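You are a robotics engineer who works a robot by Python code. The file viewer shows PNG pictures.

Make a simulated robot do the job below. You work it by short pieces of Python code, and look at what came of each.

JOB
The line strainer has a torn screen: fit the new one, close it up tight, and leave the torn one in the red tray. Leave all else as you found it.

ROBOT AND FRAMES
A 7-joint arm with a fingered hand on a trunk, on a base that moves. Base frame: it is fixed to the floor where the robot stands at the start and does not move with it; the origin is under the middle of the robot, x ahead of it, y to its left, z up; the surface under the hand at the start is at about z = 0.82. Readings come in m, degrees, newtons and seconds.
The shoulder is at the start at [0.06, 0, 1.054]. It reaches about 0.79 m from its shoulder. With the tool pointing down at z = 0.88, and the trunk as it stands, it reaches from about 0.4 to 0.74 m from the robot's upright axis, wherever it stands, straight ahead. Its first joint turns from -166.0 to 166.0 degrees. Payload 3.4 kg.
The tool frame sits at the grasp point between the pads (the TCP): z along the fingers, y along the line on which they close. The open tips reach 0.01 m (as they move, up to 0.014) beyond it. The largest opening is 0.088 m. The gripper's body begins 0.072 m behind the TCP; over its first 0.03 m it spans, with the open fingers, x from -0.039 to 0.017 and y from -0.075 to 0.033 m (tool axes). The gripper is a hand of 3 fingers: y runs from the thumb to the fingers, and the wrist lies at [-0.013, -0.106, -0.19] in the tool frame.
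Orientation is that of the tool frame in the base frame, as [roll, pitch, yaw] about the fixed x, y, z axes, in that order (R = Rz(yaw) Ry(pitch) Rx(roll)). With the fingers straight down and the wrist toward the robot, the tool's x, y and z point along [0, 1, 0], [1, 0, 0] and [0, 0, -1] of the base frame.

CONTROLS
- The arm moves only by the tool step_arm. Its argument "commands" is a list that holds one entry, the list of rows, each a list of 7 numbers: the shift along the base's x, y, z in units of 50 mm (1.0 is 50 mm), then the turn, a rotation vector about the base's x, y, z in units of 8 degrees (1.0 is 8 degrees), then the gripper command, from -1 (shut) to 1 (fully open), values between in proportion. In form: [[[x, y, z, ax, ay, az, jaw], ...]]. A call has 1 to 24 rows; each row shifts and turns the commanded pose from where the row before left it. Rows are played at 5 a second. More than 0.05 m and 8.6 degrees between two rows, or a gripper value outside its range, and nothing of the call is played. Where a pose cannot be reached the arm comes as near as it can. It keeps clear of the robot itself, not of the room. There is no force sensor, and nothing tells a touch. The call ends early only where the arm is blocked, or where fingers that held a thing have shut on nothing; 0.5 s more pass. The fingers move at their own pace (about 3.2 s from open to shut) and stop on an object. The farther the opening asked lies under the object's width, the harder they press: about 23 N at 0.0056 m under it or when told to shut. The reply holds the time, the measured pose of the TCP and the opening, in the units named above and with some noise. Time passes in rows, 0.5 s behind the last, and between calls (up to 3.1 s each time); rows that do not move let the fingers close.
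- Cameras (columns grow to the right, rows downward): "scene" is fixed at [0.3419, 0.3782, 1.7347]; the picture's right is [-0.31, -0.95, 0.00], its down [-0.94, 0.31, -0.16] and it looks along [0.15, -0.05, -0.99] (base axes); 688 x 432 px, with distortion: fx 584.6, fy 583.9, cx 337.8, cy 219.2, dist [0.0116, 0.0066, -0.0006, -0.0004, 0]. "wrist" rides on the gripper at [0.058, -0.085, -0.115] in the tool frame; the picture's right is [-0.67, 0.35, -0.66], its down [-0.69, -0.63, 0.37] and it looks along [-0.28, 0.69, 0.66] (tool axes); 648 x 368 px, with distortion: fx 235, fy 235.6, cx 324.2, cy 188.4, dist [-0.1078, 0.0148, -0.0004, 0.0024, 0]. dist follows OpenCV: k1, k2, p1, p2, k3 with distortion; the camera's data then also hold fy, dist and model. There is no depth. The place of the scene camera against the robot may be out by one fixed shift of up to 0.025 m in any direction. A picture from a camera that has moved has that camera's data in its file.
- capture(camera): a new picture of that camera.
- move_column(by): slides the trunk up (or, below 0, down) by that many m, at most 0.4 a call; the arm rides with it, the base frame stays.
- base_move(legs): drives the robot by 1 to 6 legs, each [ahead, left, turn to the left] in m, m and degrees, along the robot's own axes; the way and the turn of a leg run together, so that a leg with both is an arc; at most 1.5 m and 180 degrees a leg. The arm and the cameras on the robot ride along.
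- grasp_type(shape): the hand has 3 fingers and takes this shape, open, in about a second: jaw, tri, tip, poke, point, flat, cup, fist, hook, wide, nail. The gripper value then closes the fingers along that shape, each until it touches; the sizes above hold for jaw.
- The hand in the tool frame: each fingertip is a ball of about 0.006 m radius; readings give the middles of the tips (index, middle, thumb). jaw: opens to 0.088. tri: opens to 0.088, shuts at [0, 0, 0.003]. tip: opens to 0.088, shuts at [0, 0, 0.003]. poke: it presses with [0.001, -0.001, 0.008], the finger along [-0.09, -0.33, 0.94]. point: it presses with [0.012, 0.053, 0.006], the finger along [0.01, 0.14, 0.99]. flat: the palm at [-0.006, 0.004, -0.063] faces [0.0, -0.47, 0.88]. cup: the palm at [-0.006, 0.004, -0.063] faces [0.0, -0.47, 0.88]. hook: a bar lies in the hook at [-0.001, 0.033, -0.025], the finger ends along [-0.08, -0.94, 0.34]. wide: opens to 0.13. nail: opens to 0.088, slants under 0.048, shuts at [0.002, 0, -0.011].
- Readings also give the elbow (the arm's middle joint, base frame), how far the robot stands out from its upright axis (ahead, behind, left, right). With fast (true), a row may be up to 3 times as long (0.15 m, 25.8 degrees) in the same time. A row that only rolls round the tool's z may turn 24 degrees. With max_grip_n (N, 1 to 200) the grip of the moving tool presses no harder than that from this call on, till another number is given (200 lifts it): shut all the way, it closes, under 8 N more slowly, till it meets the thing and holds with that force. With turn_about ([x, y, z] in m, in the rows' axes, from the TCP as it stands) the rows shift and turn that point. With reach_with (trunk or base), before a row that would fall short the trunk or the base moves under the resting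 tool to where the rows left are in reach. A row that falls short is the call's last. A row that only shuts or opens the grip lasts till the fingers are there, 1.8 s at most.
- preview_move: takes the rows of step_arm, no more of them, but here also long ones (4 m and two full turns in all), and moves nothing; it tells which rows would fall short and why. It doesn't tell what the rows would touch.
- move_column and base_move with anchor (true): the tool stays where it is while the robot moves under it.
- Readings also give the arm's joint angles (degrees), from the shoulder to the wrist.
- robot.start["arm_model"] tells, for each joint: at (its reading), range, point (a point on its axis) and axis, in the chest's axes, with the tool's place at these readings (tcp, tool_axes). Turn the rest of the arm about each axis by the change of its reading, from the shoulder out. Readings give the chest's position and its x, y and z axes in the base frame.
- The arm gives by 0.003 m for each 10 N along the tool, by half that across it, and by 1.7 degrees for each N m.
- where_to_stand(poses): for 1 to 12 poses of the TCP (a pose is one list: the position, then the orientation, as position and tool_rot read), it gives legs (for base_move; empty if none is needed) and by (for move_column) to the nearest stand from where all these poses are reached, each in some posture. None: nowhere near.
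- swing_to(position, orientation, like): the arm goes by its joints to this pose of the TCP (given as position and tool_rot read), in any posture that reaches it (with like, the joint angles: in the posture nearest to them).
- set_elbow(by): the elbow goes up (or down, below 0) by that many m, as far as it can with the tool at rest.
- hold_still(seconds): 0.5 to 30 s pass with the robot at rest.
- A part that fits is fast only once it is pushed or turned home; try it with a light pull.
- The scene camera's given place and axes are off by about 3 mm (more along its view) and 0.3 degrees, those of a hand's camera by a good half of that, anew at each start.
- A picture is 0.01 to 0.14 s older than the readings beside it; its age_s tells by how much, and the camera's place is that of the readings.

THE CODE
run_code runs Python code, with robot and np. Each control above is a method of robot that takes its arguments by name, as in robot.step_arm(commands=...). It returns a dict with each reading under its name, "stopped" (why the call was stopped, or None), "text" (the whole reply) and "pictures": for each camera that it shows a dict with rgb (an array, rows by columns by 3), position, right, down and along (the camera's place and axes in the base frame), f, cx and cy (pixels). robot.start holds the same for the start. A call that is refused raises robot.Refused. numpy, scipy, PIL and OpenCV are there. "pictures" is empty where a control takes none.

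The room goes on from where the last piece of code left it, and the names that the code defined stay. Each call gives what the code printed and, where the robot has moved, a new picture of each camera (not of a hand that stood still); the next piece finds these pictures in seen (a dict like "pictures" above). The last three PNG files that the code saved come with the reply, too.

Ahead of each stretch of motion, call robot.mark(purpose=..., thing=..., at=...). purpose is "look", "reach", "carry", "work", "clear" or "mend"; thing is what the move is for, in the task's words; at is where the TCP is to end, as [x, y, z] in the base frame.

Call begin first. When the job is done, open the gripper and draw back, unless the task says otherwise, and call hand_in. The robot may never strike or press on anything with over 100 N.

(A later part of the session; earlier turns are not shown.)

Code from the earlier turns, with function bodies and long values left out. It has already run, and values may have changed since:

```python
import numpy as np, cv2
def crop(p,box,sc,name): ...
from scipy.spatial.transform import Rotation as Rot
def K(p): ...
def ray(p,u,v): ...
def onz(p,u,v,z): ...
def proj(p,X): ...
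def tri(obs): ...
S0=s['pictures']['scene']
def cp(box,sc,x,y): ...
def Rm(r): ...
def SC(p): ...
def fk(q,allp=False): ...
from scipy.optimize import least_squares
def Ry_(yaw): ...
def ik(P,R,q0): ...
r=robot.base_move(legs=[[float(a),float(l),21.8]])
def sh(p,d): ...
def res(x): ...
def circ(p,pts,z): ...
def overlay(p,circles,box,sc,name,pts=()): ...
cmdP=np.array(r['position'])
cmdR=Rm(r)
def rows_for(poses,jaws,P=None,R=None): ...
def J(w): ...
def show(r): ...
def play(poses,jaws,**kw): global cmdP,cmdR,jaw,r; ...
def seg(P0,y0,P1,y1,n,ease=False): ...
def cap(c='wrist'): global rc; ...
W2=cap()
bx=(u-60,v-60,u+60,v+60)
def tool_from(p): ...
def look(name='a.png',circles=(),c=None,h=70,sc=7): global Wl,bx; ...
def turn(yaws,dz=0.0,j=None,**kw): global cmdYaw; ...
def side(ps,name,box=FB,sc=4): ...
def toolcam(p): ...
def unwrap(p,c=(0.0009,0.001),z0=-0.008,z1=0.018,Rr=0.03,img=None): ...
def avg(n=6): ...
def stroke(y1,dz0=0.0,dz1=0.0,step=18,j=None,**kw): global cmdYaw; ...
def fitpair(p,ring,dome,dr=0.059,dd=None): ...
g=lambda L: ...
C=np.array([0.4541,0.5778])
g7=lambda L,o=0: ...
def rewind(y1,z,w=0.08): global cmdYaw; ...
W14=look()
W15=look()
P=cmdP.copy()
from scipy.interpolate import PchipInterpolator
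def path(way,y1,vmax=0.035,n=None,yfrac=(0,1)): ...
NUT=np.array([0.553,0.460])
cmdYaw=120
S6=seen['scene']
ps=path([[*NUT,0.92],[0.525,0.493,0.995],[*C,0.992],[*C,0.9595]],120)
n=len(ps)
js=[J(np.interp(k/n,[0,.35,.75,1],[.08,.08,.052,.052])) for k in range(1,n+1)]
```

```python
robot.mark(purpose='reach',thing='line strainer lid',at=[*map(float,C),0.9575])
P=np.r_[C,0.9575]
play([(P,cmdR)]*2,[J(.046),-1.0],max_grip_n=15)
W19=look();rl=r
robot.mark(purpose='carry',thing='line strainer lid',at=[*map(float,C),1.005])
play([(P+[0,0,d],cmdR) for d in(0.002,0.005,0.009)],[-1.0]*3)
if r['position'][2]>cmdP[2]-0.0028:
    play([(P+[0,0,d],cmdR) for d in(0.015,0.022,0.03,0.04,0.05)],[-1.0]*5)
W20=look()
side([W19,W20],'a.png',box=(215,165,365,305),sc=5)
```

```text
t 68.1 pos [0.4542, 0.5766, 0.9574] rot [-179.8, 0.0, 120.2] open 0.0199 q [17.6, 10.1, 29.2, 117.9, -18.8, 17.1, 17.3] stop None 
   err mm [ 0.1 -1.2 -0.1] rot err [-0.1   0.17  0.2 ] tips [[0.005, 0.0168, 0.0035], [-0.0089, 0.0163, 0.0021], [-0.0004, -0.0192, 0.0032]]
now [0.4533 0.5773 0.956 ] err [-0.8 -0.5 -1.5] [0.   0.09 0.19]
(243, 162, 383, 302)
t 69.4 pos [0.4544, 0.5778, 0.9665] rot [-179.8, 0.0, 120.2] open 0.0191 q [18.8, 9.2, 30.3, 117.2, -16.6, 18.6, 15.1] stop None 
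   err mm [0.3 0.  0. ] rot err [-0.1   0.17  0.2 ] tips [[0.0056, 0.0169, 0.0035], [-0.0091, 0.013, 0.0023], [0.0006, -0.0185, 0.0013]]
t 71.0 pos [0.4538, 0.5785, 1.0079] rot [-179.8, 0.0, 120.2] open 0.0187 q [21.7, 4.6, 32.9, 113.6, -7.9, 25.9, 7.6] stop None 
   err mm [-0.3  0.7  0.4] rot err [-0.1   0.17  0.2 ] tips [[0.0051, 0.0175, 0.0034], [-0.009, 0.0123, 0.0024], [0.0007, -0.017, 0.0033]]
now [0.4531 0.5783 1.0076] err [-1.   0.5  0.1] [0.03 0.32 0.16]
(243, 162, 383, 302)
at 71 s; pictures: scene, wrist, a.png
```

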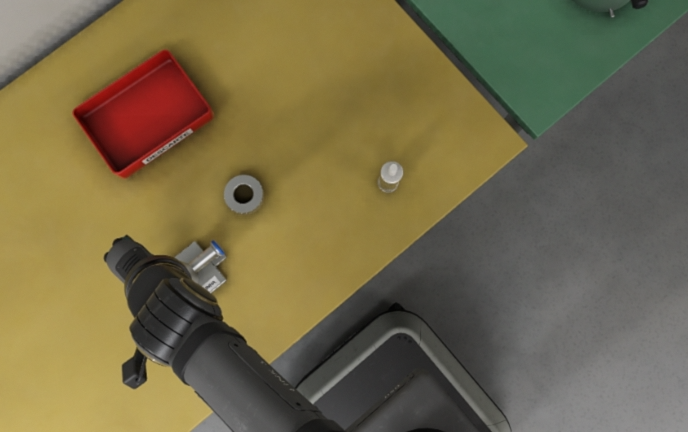

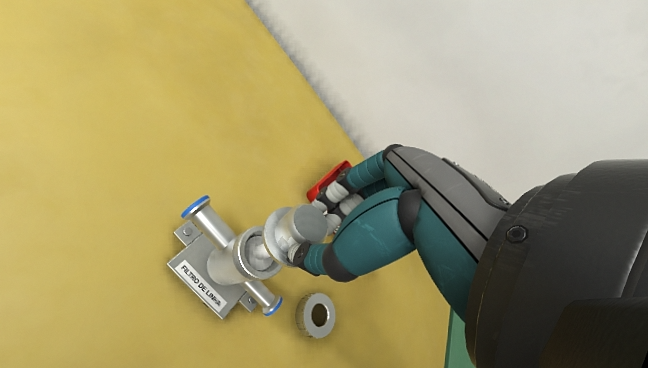

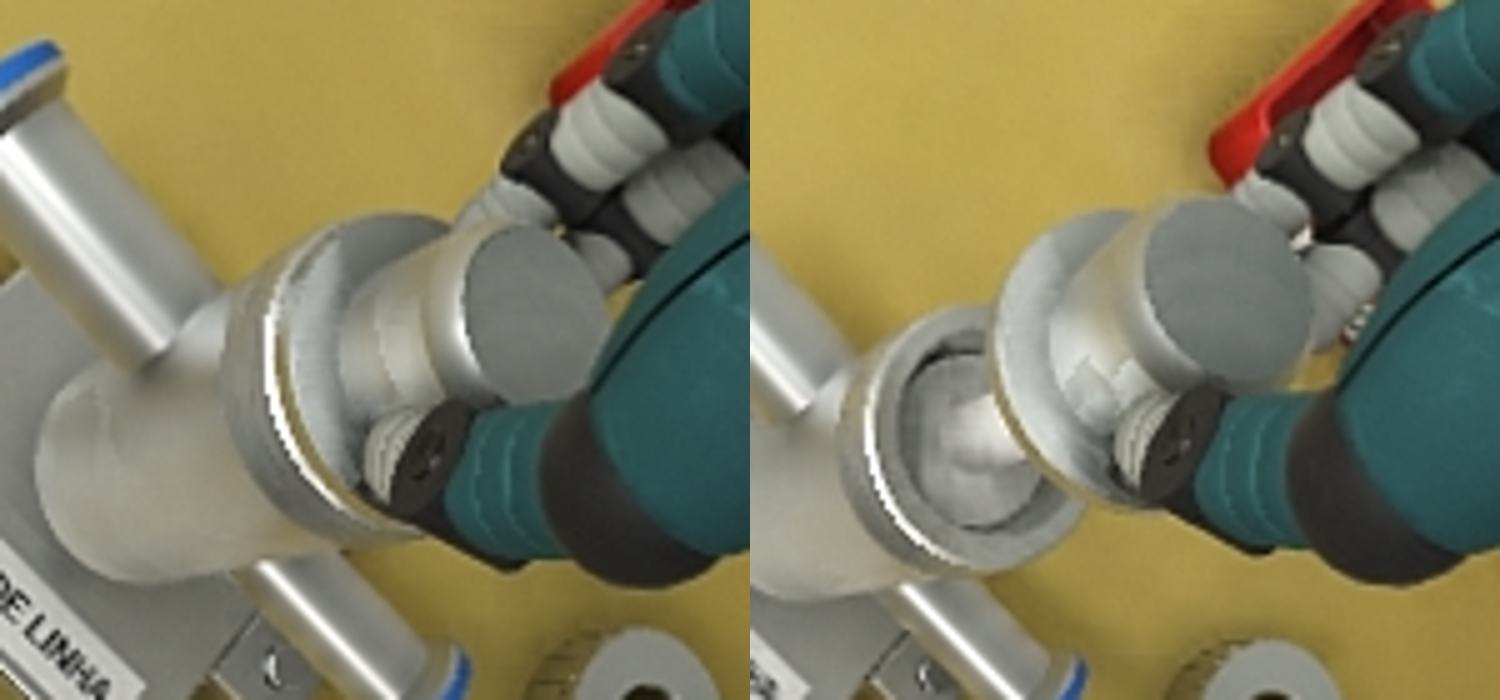

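```python
W21=cap()
bL=(250,195,340,285)
side([W19,W21],'a.png',box=bL,sc=9)
crop(W21,bL,11,'b.png')
print(np.abs(W21['rgb'].astype(int)-W20['rgb'])[200:270,260:330].mean())
```

```text
2.556734693877551
at 71 s; pictures: a.png, b.png
```

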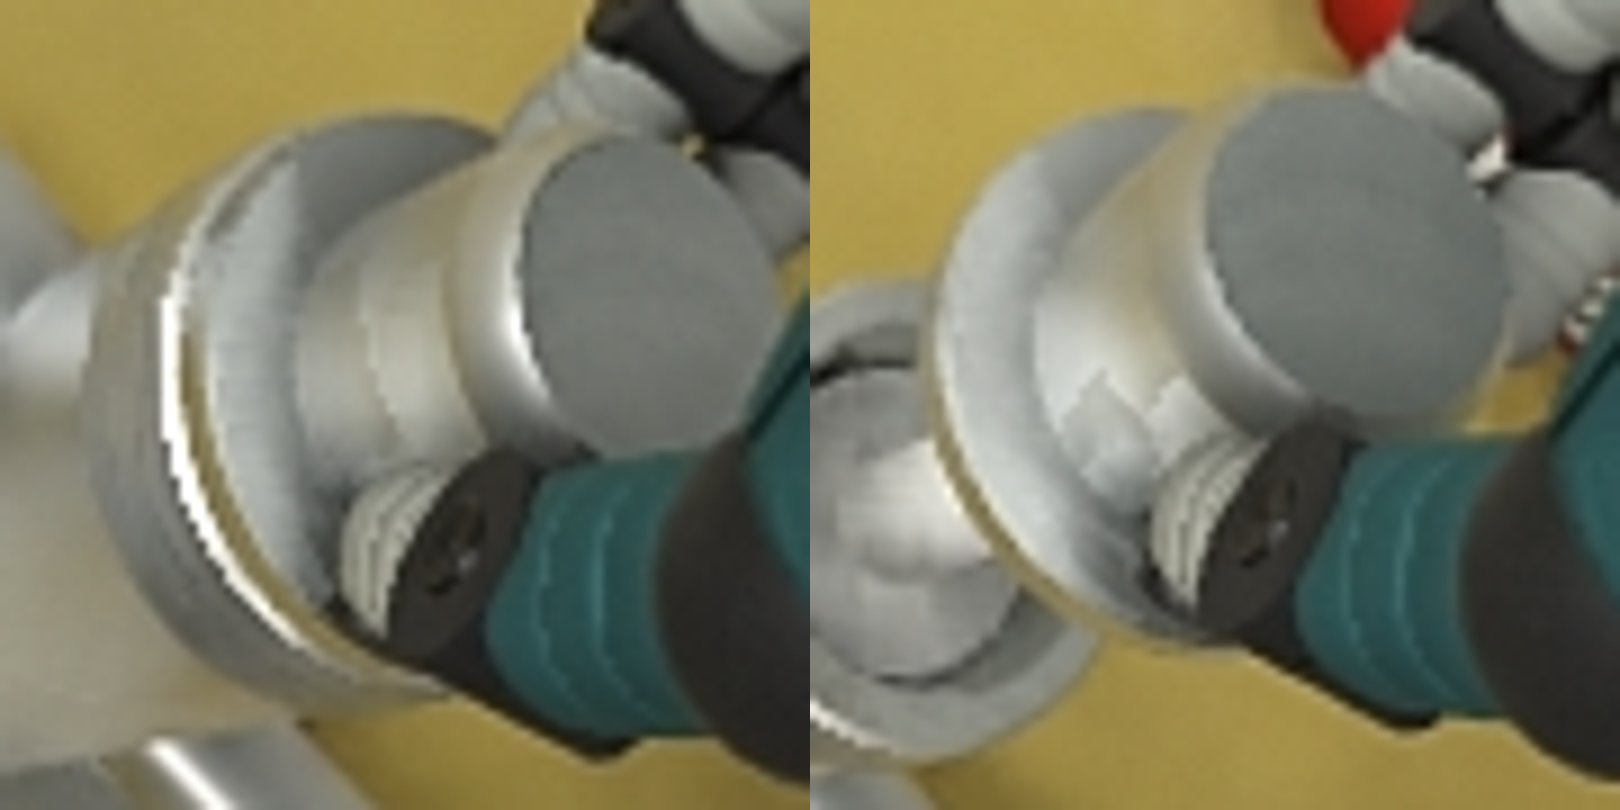

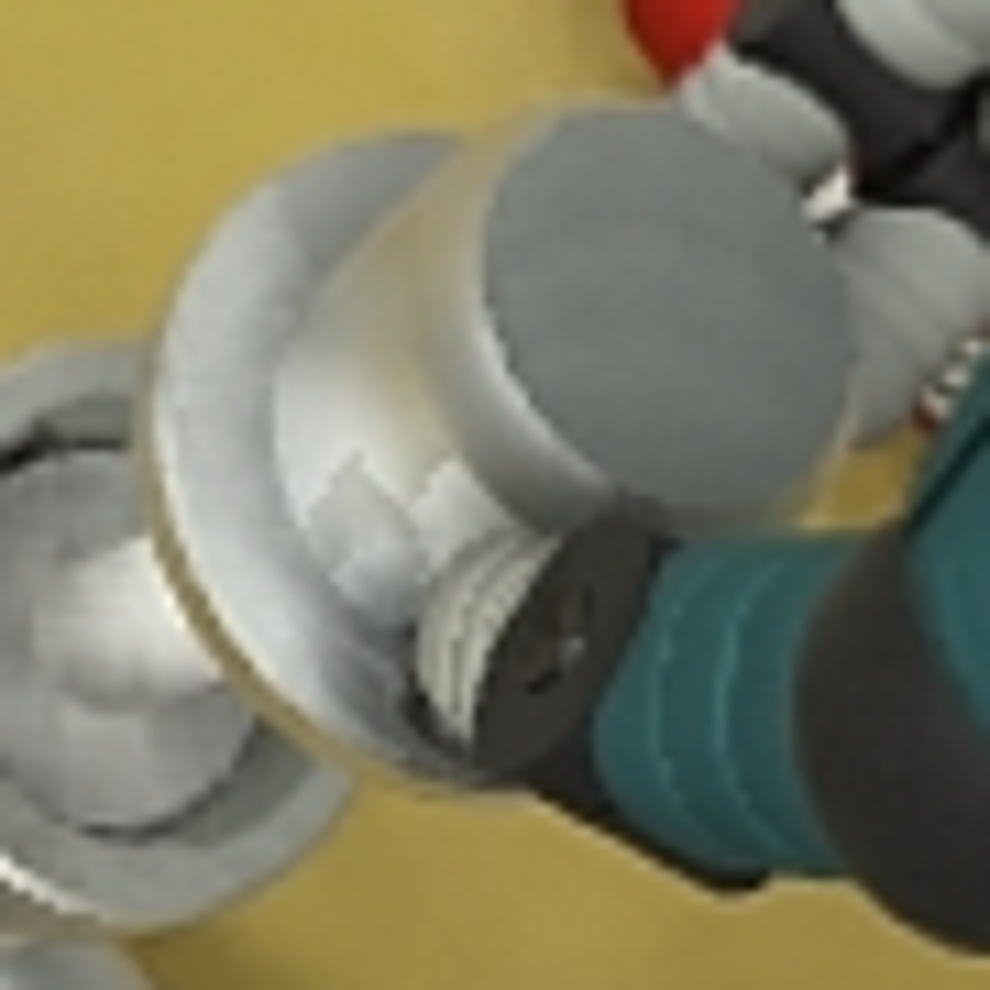

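```python
def fitaxis(q,circs,x0,up=-1,fix_tilt=False):
    # circs: list of (pixels, offset along axis (up positive), diameter); returns origin and axis
    def ax(x): 
        a=np.array([0,0,up*1.0]) if fix_tilt else np.array([x[3],x[4],up*1.0]);return a/np.linalg.norm(a)
    def f(x):
        a=ax(x);out=[]
        for px,h,d in circs:
            c=x[:3]+a*h
            for u in px:
                o,dv=ray(q,*u);X=o+dv*((c-o)@a)/(dv@a);out.append((np.linalg.norm(X-c)-d/2)*1000)
        return np.array(out)
    o=least_squares(f,[*x0,0,0]);return o.x[:3],ax(o.x),np.std(o.fun)
gL=lambda L,sc:[cp(bL,sc,*q) for q in L]
top19=gL([(615,137),(555,170),(524,250),(540,350),(600,432),(680,450),(765,370),(775,280),(735,195),(680,150)],9)
fl19=gL([(420,114),(490,130),(330,137),(250,210),(205,330),(225,470),(300,590),(370,645)],9)
q=toolcam(W19)
for z in(-.007,-.009,-.011): print(z,circ(q,top19,z))
for z in(.010,.012,.014): print(z,circ(q,fl19,z))
top21=gL([(620,105),(530,145),(483,250),(510,360),(600,465),(710,510),(810,460),(853,340),(810,210),(720,130)],11)
fl21=gL([(420,128),(320,153),(215,240),(160,390),(180,550),(260,685),(370,760),(460,783)],11)
print(fitaxis(q,[(top19,0,.0248),(fl19,-.0215,.0445)],[0,0,-.009]))
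print(fitaxis(q,[(top21,0,.0248),(fl21,-.0215,.0445)],[0,0,-.009]))
```

```text
-0.007 [-0.0005  0.0029  0.0235  0.0004]
-0.009 [0.0005 0.0013 0.023  0.0004]
-0.011 [ 0.0016 -0.0003  0.0226  0.0004]
0.01 [ 0.0019 -0.0027  0.0419  0.0003]
0.012 [ 0.001  -0.0014  0.0426  0.0003]
0.014 [ 0.0001 -0.0001  0.0433  0.0003]
(array([ 0.0005,  0.0008, -0.0093]), array([ 0.0146,  0.0801, -0.9967]), np.float64(0.7317378155352067))
(array([ 0.008 ,  0.    , -0.0065]), array([ 0.1843,  0.0669, -0.9806]), np.float64(0.40421552227019614))
at 71 s; pictures: none, as the robot has not moved
```

```python
LD=(.0231,-.0238,.0434)
print(fitaxis(q,[(top19,0,LD[0]),(fl19,LD[1],LD[2])],[0,0,-.009]))
o21,a21,e=fitaxis(q,[(top21,0,LD[0]),(fl21,LD[1],LD[2])],[0,0,-.009]);print(o21,a21,e,o21+a21*LD[1])
overlay(W21,[(*C,.9405,.046),(*C,.9405,.036),(*C,.93,.034)],(225,215,295,285),14,'a.png')
crop(W21,(225,215,295,285),14,'b.png')
```

```text
(array([ 0.0009,  0.0005, -0.0098]), array([ 0.0417,  0.0085, -0.9991]), np.float64(0.4042352335975807))
[ 0.0091 -0.0017 -0.0088] [ 0.1999 -0.0148 -0.9797] 0.23885678726775444 [ 0.0043 -0.0014  0.0146]
at 71 s; pictures: a.png, b.png
```

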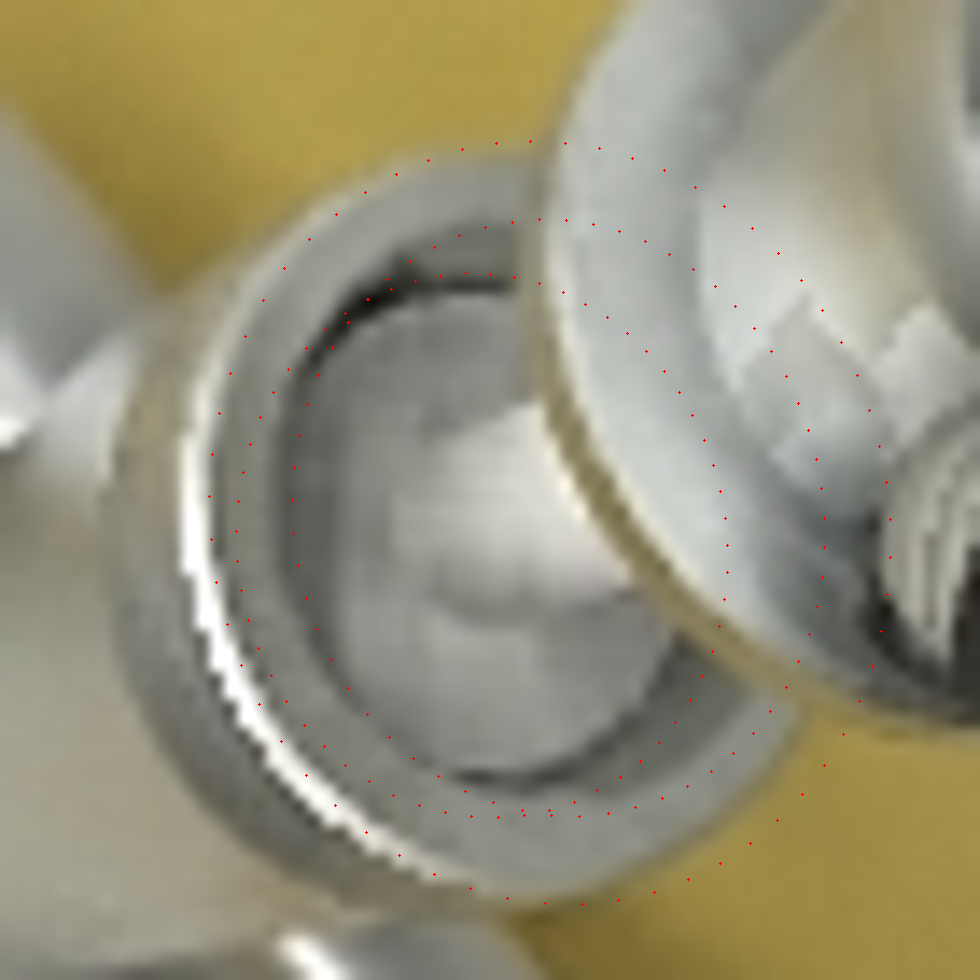

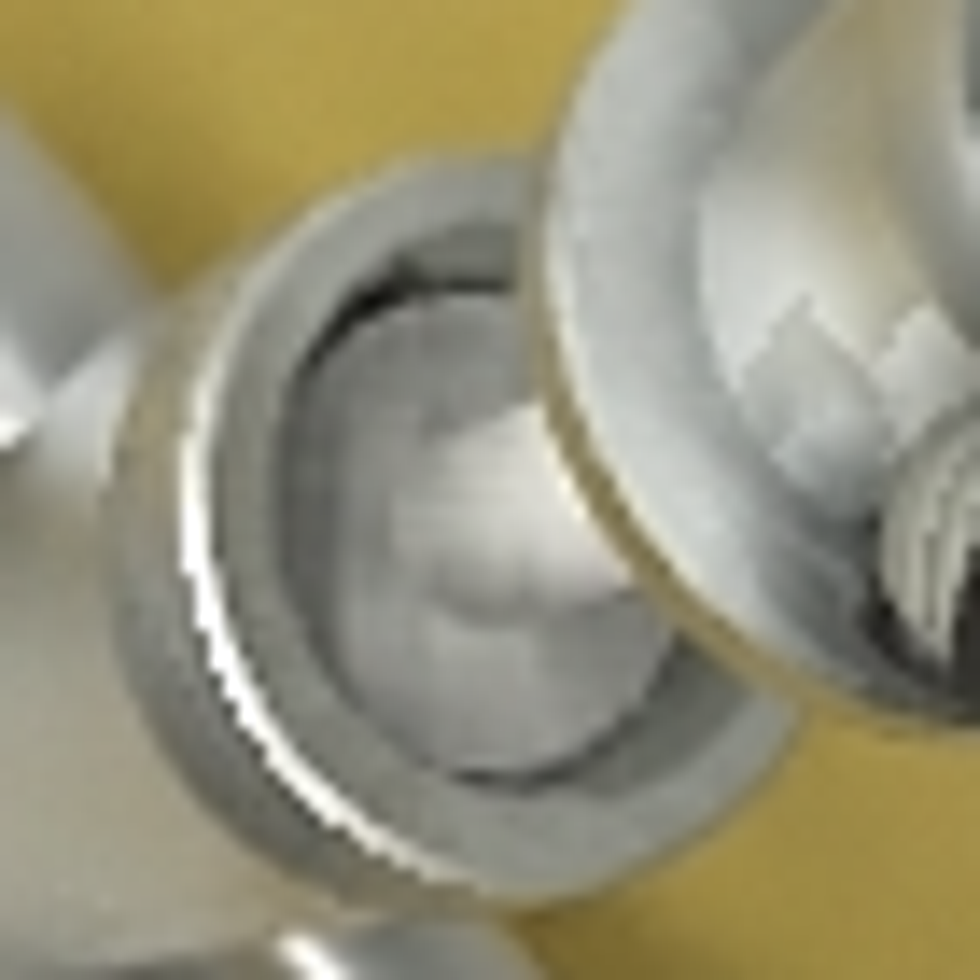

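```python
def level(yaw,a):
    R=Ry_(yaw);w=R@(np.array(a)/np.linalg.norm(a));v=np.cross(w,[0,0,1]);sn=np.linalg.norm(v)
    return Rot.from_rotvec(v/max(sn,1e-9)*np.arcsin(sn)).as_matrix()@R
def pathR(way,R1,vmax=0.035,n=None,yfrac=(0,1)):
    W=np.array([cmdP]+[np.array(w,float) for w in way]);d=np.r_[0,np.cumsum(np.linalg.norm(np.diff(W,axis=0),axis=1))]
    f=PchipInterpolator(d,W);rv=Rot.from_matrix(R1@cmdR.T).as_rotvec()
    if n is None: n=max(int(np.ceil(1.5*d[-1]/vmax)),int(np.ceil(np.degrees(np.linalg.norm(rv))/8.3/(yfrac[1]-yfrac[0]))),2)
    out=[]
    for k in range(1,n+1):
        t=k/n;u=3*t*t-2*t**3;ty=np.clip((t-yfrac[0])/(yfrac[1]-yfrac[0]),0,1)
        out.append((f(u*d[-1]),Rot.from_rotvec(rv*ty).as_matrix()@cmdR))
    return out
LID=np.array([0.465,0.412])
Rl=level(112,[0.18,-0.02,-0.98]);off=Rl@np.array([0.003,-0.0014,0.022]);Pl=np.r_[LID,0.8185]-off;print(Pl)
robot.mark(purpose='carry',thing='line strainer lid',at=[*map(float,Pl)])
ps=pathR([[0.462,0.46,1.0],[*Pl[:2],0.93],Pl+[0,0,.006]],Rl,yfrac=(0.1,.8))
ps+=[(Pl+[0,0,.003],Rl),(Pl,Rl)]
play(ps,[-1.0]*len(ps));cmdYaw=112
W22=look();side([W21,W22],'a.png',box=bL,sc=9)
S7=cap('scene');crop(S7,(130,240,210,320),12,'b.png')
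```

```text
[0.4693 0.4063 0.8396]
t 74.5 pos [0.468, 0.4045, 0.8436] rot [-178.8, -10.4, 111.9] open 0.0192 q [53.9, 26.1, 32.1, 127.6, 82.7, 10.5, -104.9] stop None 
   err mm [-1.3 -1.8  4. ] rot err [-0.02  0.03  0.01] tips [[0.0054, 0.0169, 0.0028], [-0.0087, 0.0136, 0.0026], [0.0003, -0.0178, 0.0023]]
now [0.4685 0.4052 0.8428] err [-0.8 -1.   3.2] [-0.01  0.1  -0.  ]
(243, 162, 383, 302)
at 75 s; pictures: scene, wrist, a.png, b.png
```

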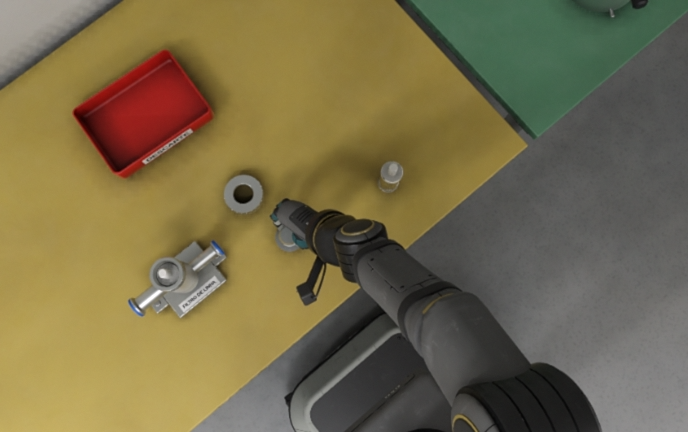

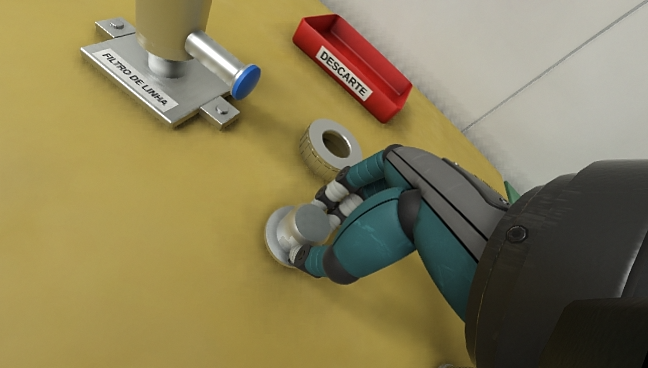

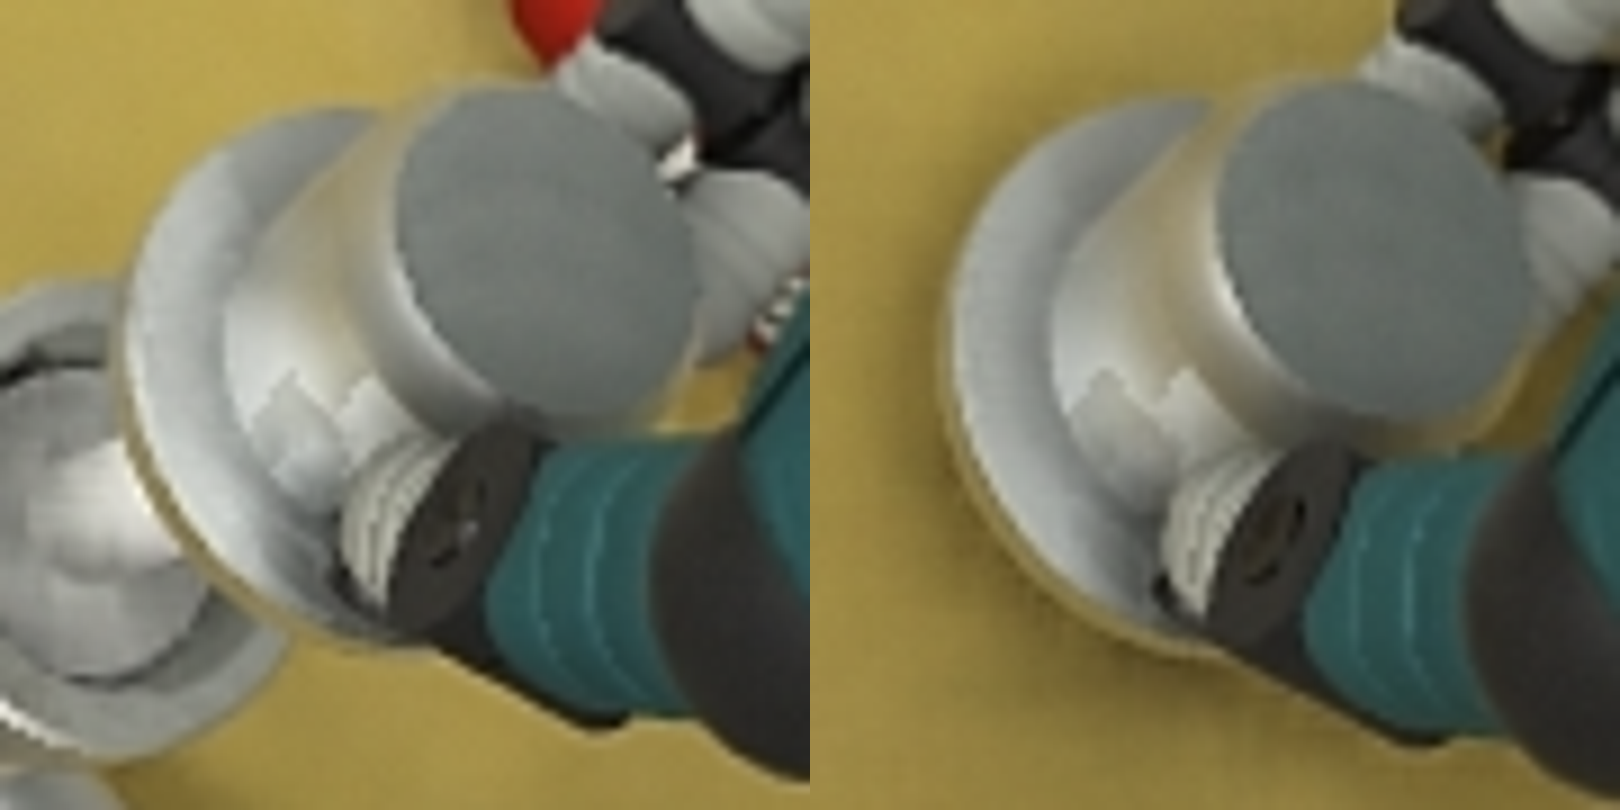

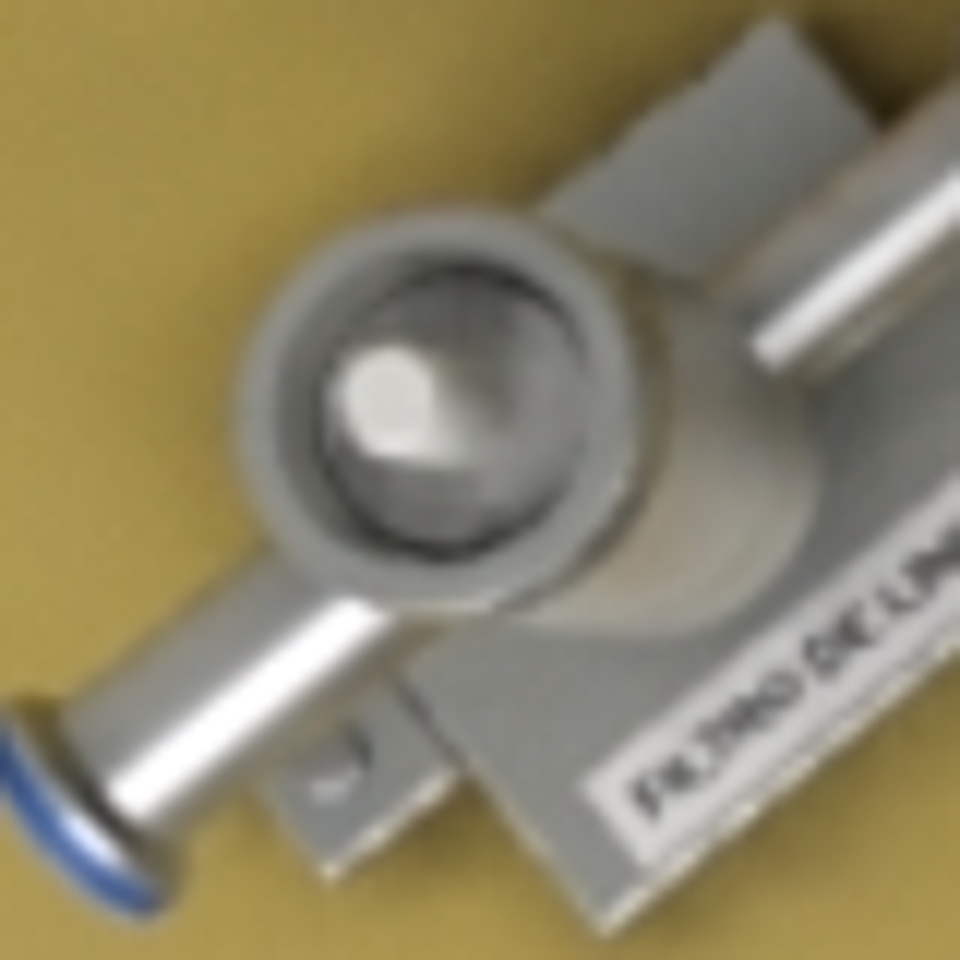

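```python
bM=(130,240)
for z in (.95,.955,.96,.965): print(z,onz(SC(S7),*cp(bM,12,388,403),z))
mouthS=[cp(bM,12,*q) for q in [(437,203),(578,265),(638,407),(578,550),(437,607),(295,550),(236,407),(295,263)]]
for z in (.935,.94,.945): print(z,circ(SC(S7),mouthS,z))
robot.mark(purpose='clear',thing='line strainer lid',at=[*map(float,Pl+[0,0,.003])])
P=Pl+[0,0,.003]
play([(P,cmdR)]*2,[-1.0,J(.052)])
def tcp_for(c,z,yaw,o=(-0.0015,0.0)):
    return np.r_[c,z]-Ry_(yaw)@np.array([o[0],o[1],0])
Pg=tcp_for(C,0.953,115,(-0.002,0.0))
robot.mark(purpose='reach',thing='torn screen',at=[*map(float,Pg)])
ps=pathR([[*Pl[:2],0.92],[0.463,0.46,0.992],[*Pg[:2],0.985],Pg+[0,0,.002]],Ry_(115),yfrac=(0.2,.8))
n=len(ps);js=[J(np.interp(k/n,[0,.3,.75,1],[.052,.052,.032,.032])) for k in range(1,n+1)]
play(ps,js);cmdYaw=115
W23=look(circles=[(*C,.958,.012),(*C,.9395,.0455)],h=50,sc=10)
```

```text
0.95 [0.4534 0.5811 0.95  ]
0.955 [0.4526 0.5798 0.955 ]
0.96 [0.4518 0.5785 0.96  ]
0.965 [0.451  0.5772 0.965 ]
0.935 [0.4538 0.58   0.0451 0.0004]
0.94 [0.453  0.5787 0.0449 0.0004]
0.945 [0.4523 0.5774 0.0446 0.0004]
t 76.1 pos [0.4694, 0.4043, 0.8424] rot [-178.6, -10.3, 111.8] open 0.0504 q [53.6, 26.1, 31.7, 127.5, 82.0, 10.5, -104.0] stop None 
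   err mm [ 0.1 -2.  -0.2] rot err [-0.18  0.17 -0.05] tips [[0.0046, 0.0304, 0.0039], [-0.0091, 0.0323, 0.0032], [-0.0014, -0.0327, 0.0019]]
t 80.0 pos [0.453, 0.5781, 0.955] rot [-179.7, -0.2, 115.0] open 0.0329 q [13.1, 9.9, 26.3, 118.1, -29.5, 18.6, 33.4] stop None 
   err mm [-0.3 -1.5 -0. ] rot err [0.05 0.36 0.  ] tips [[0.0054, 0.0216, 0.0033], [-0.0093, 0.0209, 0.0029], [-0.0004, -0.0237, 0.0022]]
now [0.4521 0.5786 0.9549] err [-1.2 -1.  -0.1] [ 0.25  0.35 -0.19]
(263, 182, 363, 282)
at 80 s; pictures: scene, wrist, a.png
```

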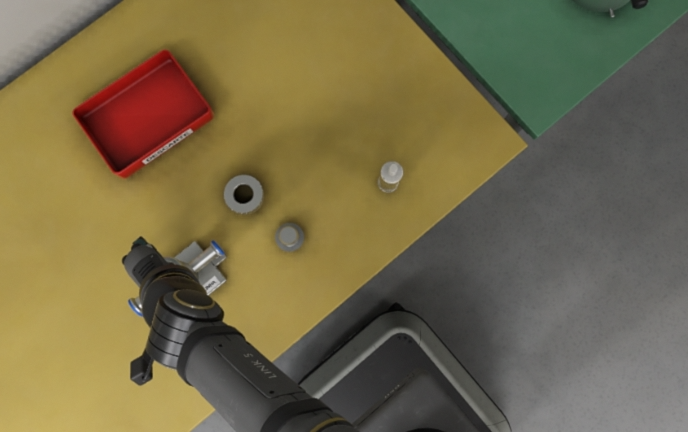

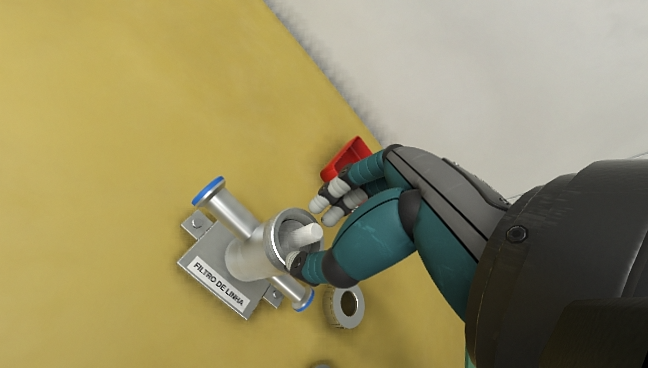

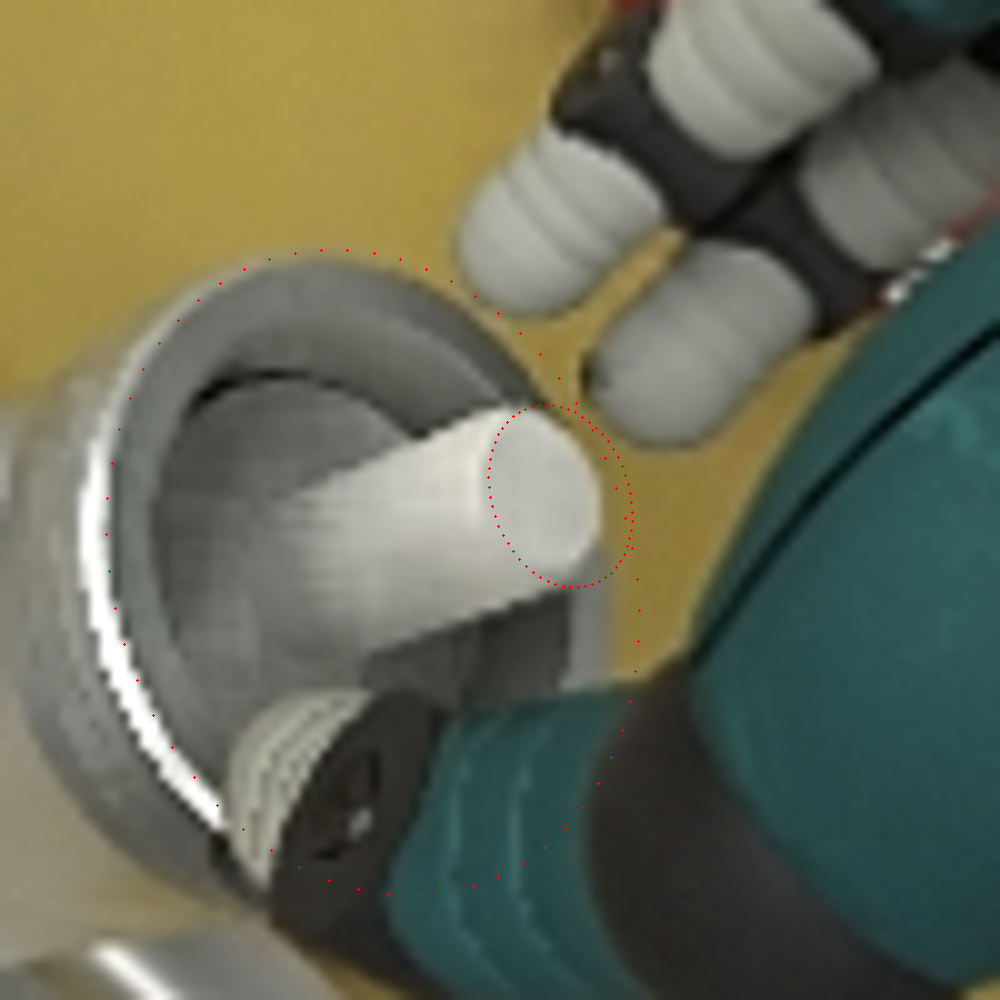

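```python
q=toolcam(W23)
print((proj(q,np.array([[.0052,.0216,.0033],[-.009,.0215,.003]]))+.5-bx[:2])*10)
for z in(-.004,-.002,0,.002): print('stub',z,onz(q,*cp(bx,10,539,492),z))
mo=[cp(bx,10,*u) for u in [(310,257),(430,292),(540,400),(608,620),(603,680),(200,305),(130,410),(110,530),(140,680),(215,800)]]
mi=[cp(bx,10,*u) for u in [(330,310),(430,345),(500,400),(570,610),(568,680),(215,360),(160,450),(152,540),(180,660),(230,750)]]
for z in(.012,.014,.016,.018): print('mouth',z,circ(q,mo,z),circ(q,mi,z))
print(tri([(W23,*cp(bx,10,539,492)),(SC(S7),*cp(bM,12,388,403))]))
```

```text
[[543.3349 244.303 ]
 [677.4303 373.8151]]
stub -0.004 [ 0.0005 -0.0003 -0.004 ]
stub -0.002 [-0.0005  0.0012 -0.002 ]
stub 0 [-0.0016  0.0028  0.    ]
stub 0.002 [-0.0026  0.0043  0.002 ]
mouth 0.012 [ 0.0011 -0.0015  0.0416  0.0003] [ 0.001  -0.0019  0.0351  0.0002]
mouth 0.014 [ 0.0002 -0.0002  0.0423  0.0003] [ 0.0001 -0.0005  0.0356  0.0002]
mouth 0.016 [-0.0007  0.0011  0.0429  0.0003] [-0.0008  0.0008  0.0362  0.0002]
mouth 0.018 [-0.0016  0.0024  0.0436  0.0003] [-0.0017  0.0021  0.0367  0.0002]
(array([0.4521, 0.5789, 0.9584]), [0.0, 0.0])
at 80 s; pictures: none, as the robot has not moved
```

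```python
P=np.r_[Pg[:2],0.9515]
robot.mark(purpose='reach',thing='torn screen',at=[*map(float,P)])
play([(P,cmdR)]*2,[J(.027),-1.0],max_grip_n=10)
W24=look(h=50,sc=10)
robot.mark(purpose='carry',thing='torn screen',at=[*map(float,P+[0,0,.1])])
play([(P+[0,0,d],cmdR) for d in(0.002,0.005,0.009)],[-1.0]*3)
W25=look(h=50,sc=10)
side([W23,W24,W25],'a.png',box=(255,185,355,285),sc=6)
```

```text
t 82.3 pos [0.4538, 0.5785, 0.9517] rot [-179.7, -0.2, 115.0] open 0.0033 q [12.7, 10.3, 25.8, 118.3, -30.4, 18.0, 34.2] stop None 
   err mm [ 0.5 -1.1  0.2] rot err [0.05 0.36 0.  ] tips [[0.0045, 0.0059, 0.0047], [-0.0093, 0.0056, 0.0024], [0.0, -0.0125, 0.0018]]
now [0.454  0.5784 0.9512] err [ 0.7 -1.2 -0.3] [ 0.18  0.34 -0.14]
(263, 182, 363, 282)
t 83.6 pos [0.4539, 0.5781, 0.9597] rot [-179.8, -0.2, 115.0] open 0.0055 q [13.8, 9.4, 27.0, 117.7, -27.8, 19.3, 31.7] stop None 
   err mm [ 0.6 -1.5 -0.8] rot err [0.1  0.27 0.  ] tips [[0.0045, 0.0059, 0.0047], [-0.0091, 0.0058, 0.0035], [-0.002, -0.0115, 0.0017]]
now [0.4535 0.5792 0.9595] err [ 0.3 -0.5 -1. ] [ 0.25  0.33 -0.17]
(263, 182, 363, 282)
at 84 s; pictures: scene, wrist, a.png
```

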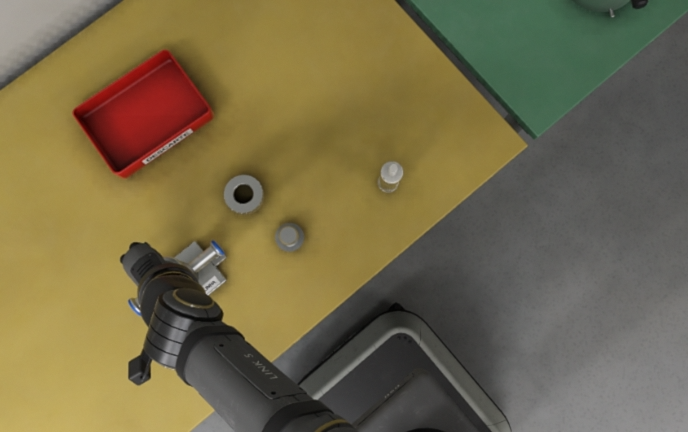

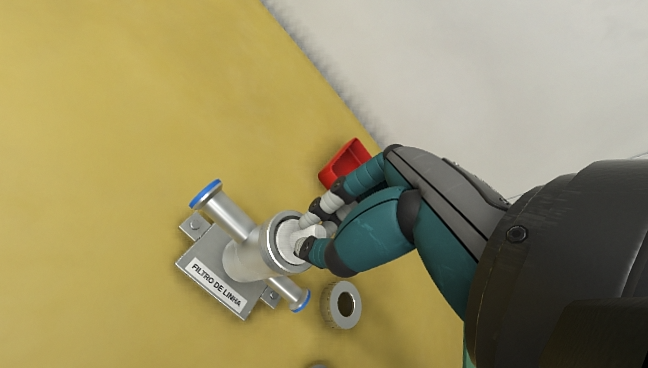

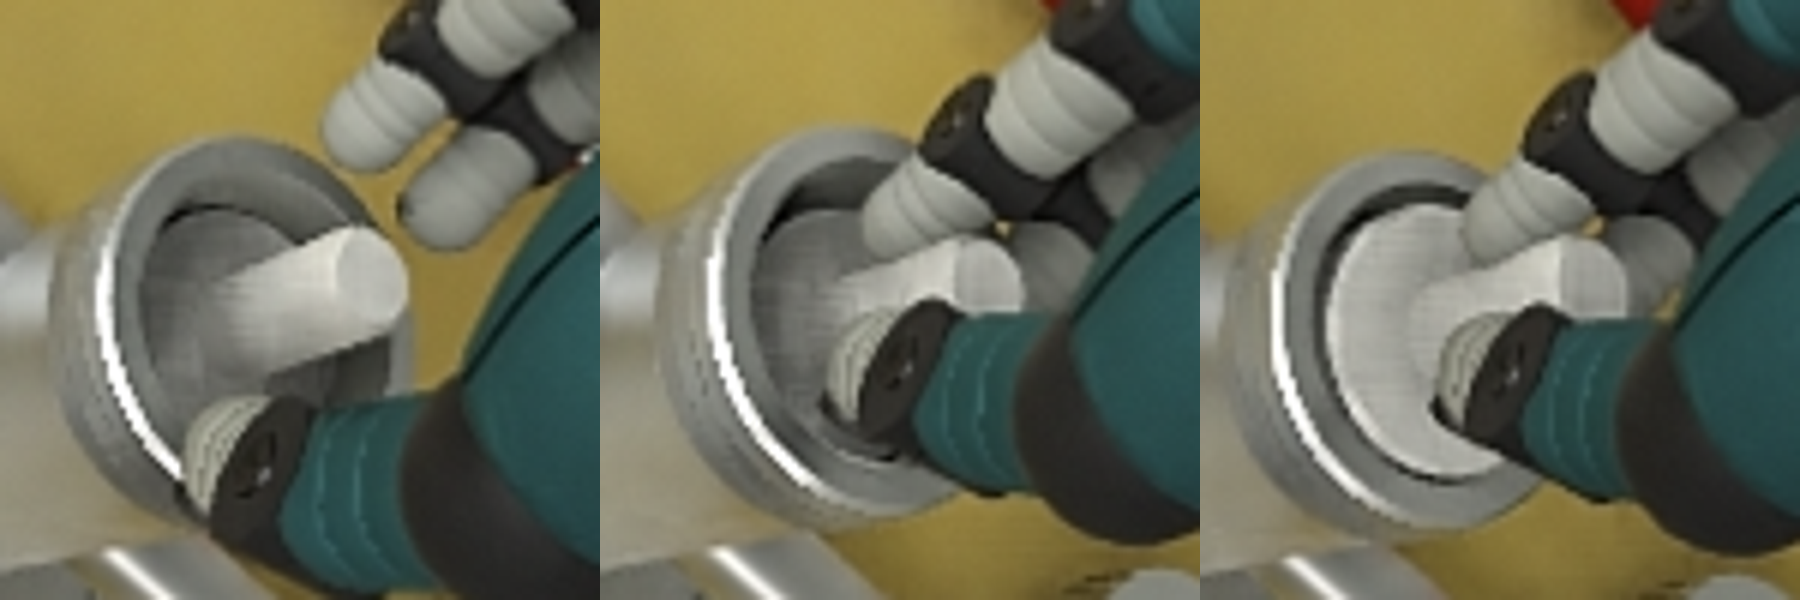

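```python
play([(P+[0,0,d],cmdR) for d in(0.016,0.026,0.038,0.05,0.062,0.074,0.085,0.094,0.099)],[-1.0]*9)
W26=look(h=50,sc=10)
bO=(205,195,335,295);crop(W26,bO,9,'a.png')
```

```text
t 85.9 pos [0.4533, 0.5778, 1.0512] rot [-179.7, -0.2, 115.0] open 0.005 q [18.4, 1.4, 30.3, 108.4, -9.7, 34.4, 14.8] stop None 
   err mm [ 0.  -1.8  0.7] rot err [0.05 0.36 0.  ] tips [[0.0064, 0.0058, 0.0042], [-0.0091, 0.0058, 0.0035], [0.0, -0.0113, 0.0017]]
now [0.4534 0.5782 1.0502] err [ 0.1 -1.4 -0.3] [ 0.2   0.4  -0.18]
(263, 182, 363, 282)
at 86 s; pictures: scene, wrist, a.png
```

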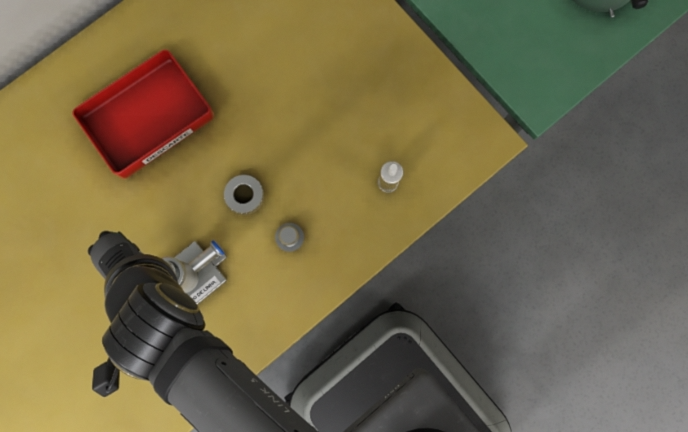

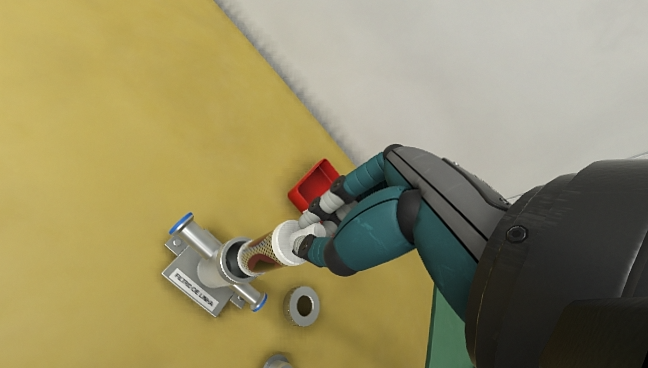

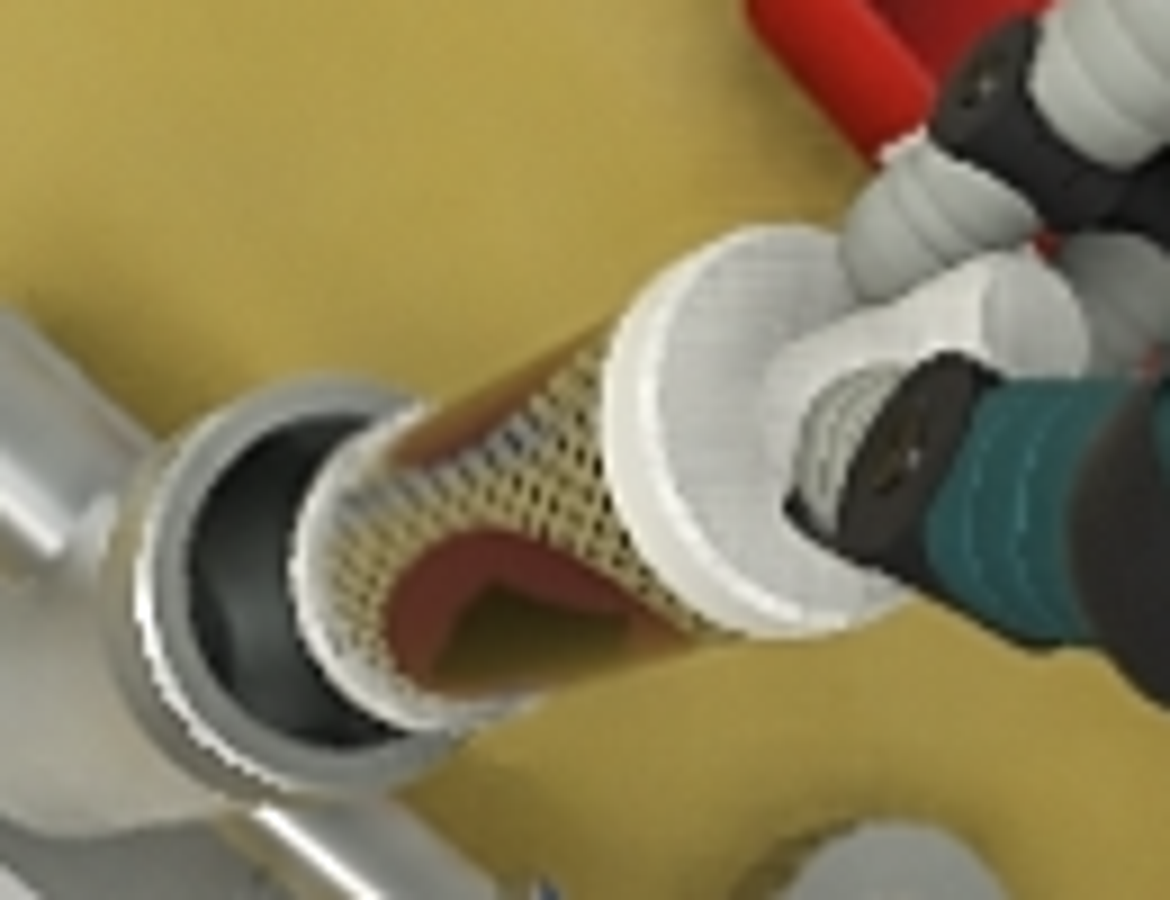

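```python
gO=lambda L:[cp(bO,9,*u) for u in L]
q=toolcam(W26)
flg=gO([(790,226),(835,233),(725,250),(670,320),(652,410),(680,520),(750,600),(830,625),(890,608)])
bot=gO([(410,408),(345,445),(300,520),(292,590),(320,670),(390,722),(460,728),(520,708)])
for z in (.02,.023,.026): print(z,circ(q,flg,z))
for z in (.082,.086,.09): print(z,circ(q,bot,z))
for z in (-.006,-.004): print(onz(q,*cp(bO,9,1035,325),z))
for T in ([0.703,0.561],[0.715,0.566]):
    ps=[(np.r_[0.62,0.57,1.04],Ry_(112)),(np.r_[T,0.97],Ry_(110)),(np.r_[T,0.908],Ry_(110))]
    print(robot.preview_move(commands=[rows_for(ps,[-1]*3)])['text'])
```

```text
0.02 [-0.0012 -0.001   0.0311  0.0002]
0.023 [-0.0025  0.0008  0.0318  0.0002]
0.026 [-0.0038  0.0027  0.0325  0.0002]
0.082 [-0.0002 -0.0037  0.0313  0.0002]
0.086 [-0.0014 -0.0021  0.032   0.0002]
0.09 [-0.0026 -0.0004  0.0326  0.0002]
[-0.0004 -0.0001 -0.006 ]
[-0.0015  0.0015 -0.004 ]
every row is in reach
fingertips at the last pose, as now bent (base frame): [[0.707, 0.567, 0.904], [0.712, 0.553, 0.905], [0.693, 0.556, 0.906]]
would fall short: row 2, 3 (row 2: the arm is stretched; short by 0.011 m and 0.0 degrees; another posture of the arm reaches the last pose; with reach_with the robot looks for a place from which the rows are in reach)
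fingertips at the last pose, as now bent (base frame): [[0.719, 0.572, 0.904], [0.724, 0.558, 0.905], [0.705, 0.561, 0.906]]
at 86 s; pictures: scene, wrist
```

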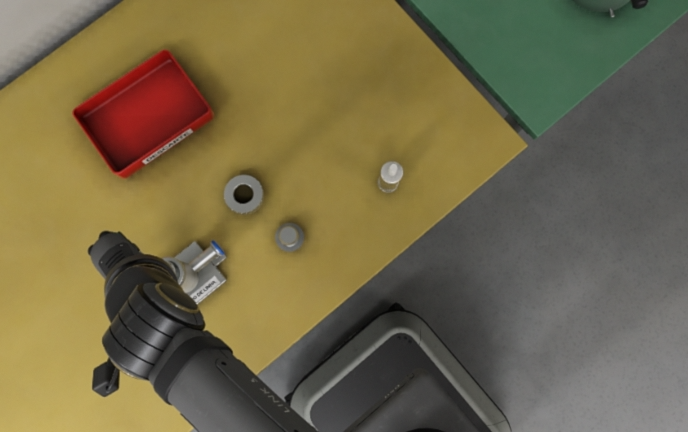

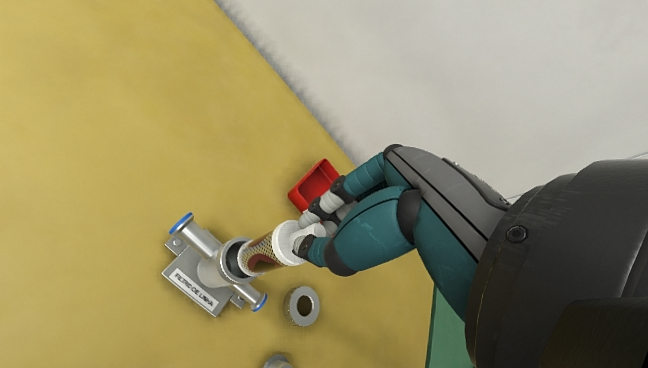

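```python
T=np.array([0.702,0.558])
overlay(W2,[(*T,.8215,.032),(*T,.852,.032)],(0,0,220,170),4,'a.png',pts=[(0.6387,.6322,.8537),(.8079,.5057,.8505),(.692,.467,.852)])
overlay(SC(S0),[(*T,.8215,.032),(*T,.852,.032)],(60,40,230,190),5,'b.png',pts=[(0.6387,.6322,.8537),(.8079,.5057,.8505),(.692,.467,.852)])
ps=pathR([[0.53,0.573,1.047],[0.665,0.56,0.985],[*T,0.95],[*T,0.916]],Ry_(110),vmax=0.035)
ps+=[(np.r_[T,z],Ry_(110)) for z in (0.9125,0.9098)]
print(np.array([p for p,_ in ps]));print(robot.preview_move(commands=[rows_for(ps,[-1]*len(ps))])['text'])
```

```text
[[0.4579 0.5792 1.0505]
 [0.4709 0.5781 1.0503]
 [0.4905 0.5765 1.0496]
 [0.5152 0.5743 1.0481]
 [0.543  0.5718 1.0453]
 [0.5732 0.5687 1.0368]
 [0.6041 0.5655 1.0228]
 [0.6338 0.5625 1.0056]
 [0.6604 0.5603 0.9881]
 [0.6865 0.5588 0.9708]
 [0.7018 0.558  0.9522]
 [0.702  0.558  0.9345]
 [0.702  0.558  0.9211]
 [0.702  0.558  0.916 ]
 [0.702  0.558  0.9125]
 [0.702  0.558  0.9098]]
every row is in reach
fingertips at the last pose, as now bent (base frame): [[0.706, 0.564, 0.906], [0.711, 0.55, 0.907], [0.692, 0.553, 0.908]]
at 86 s; pictures: scene, wrist, a.png, b.png
```

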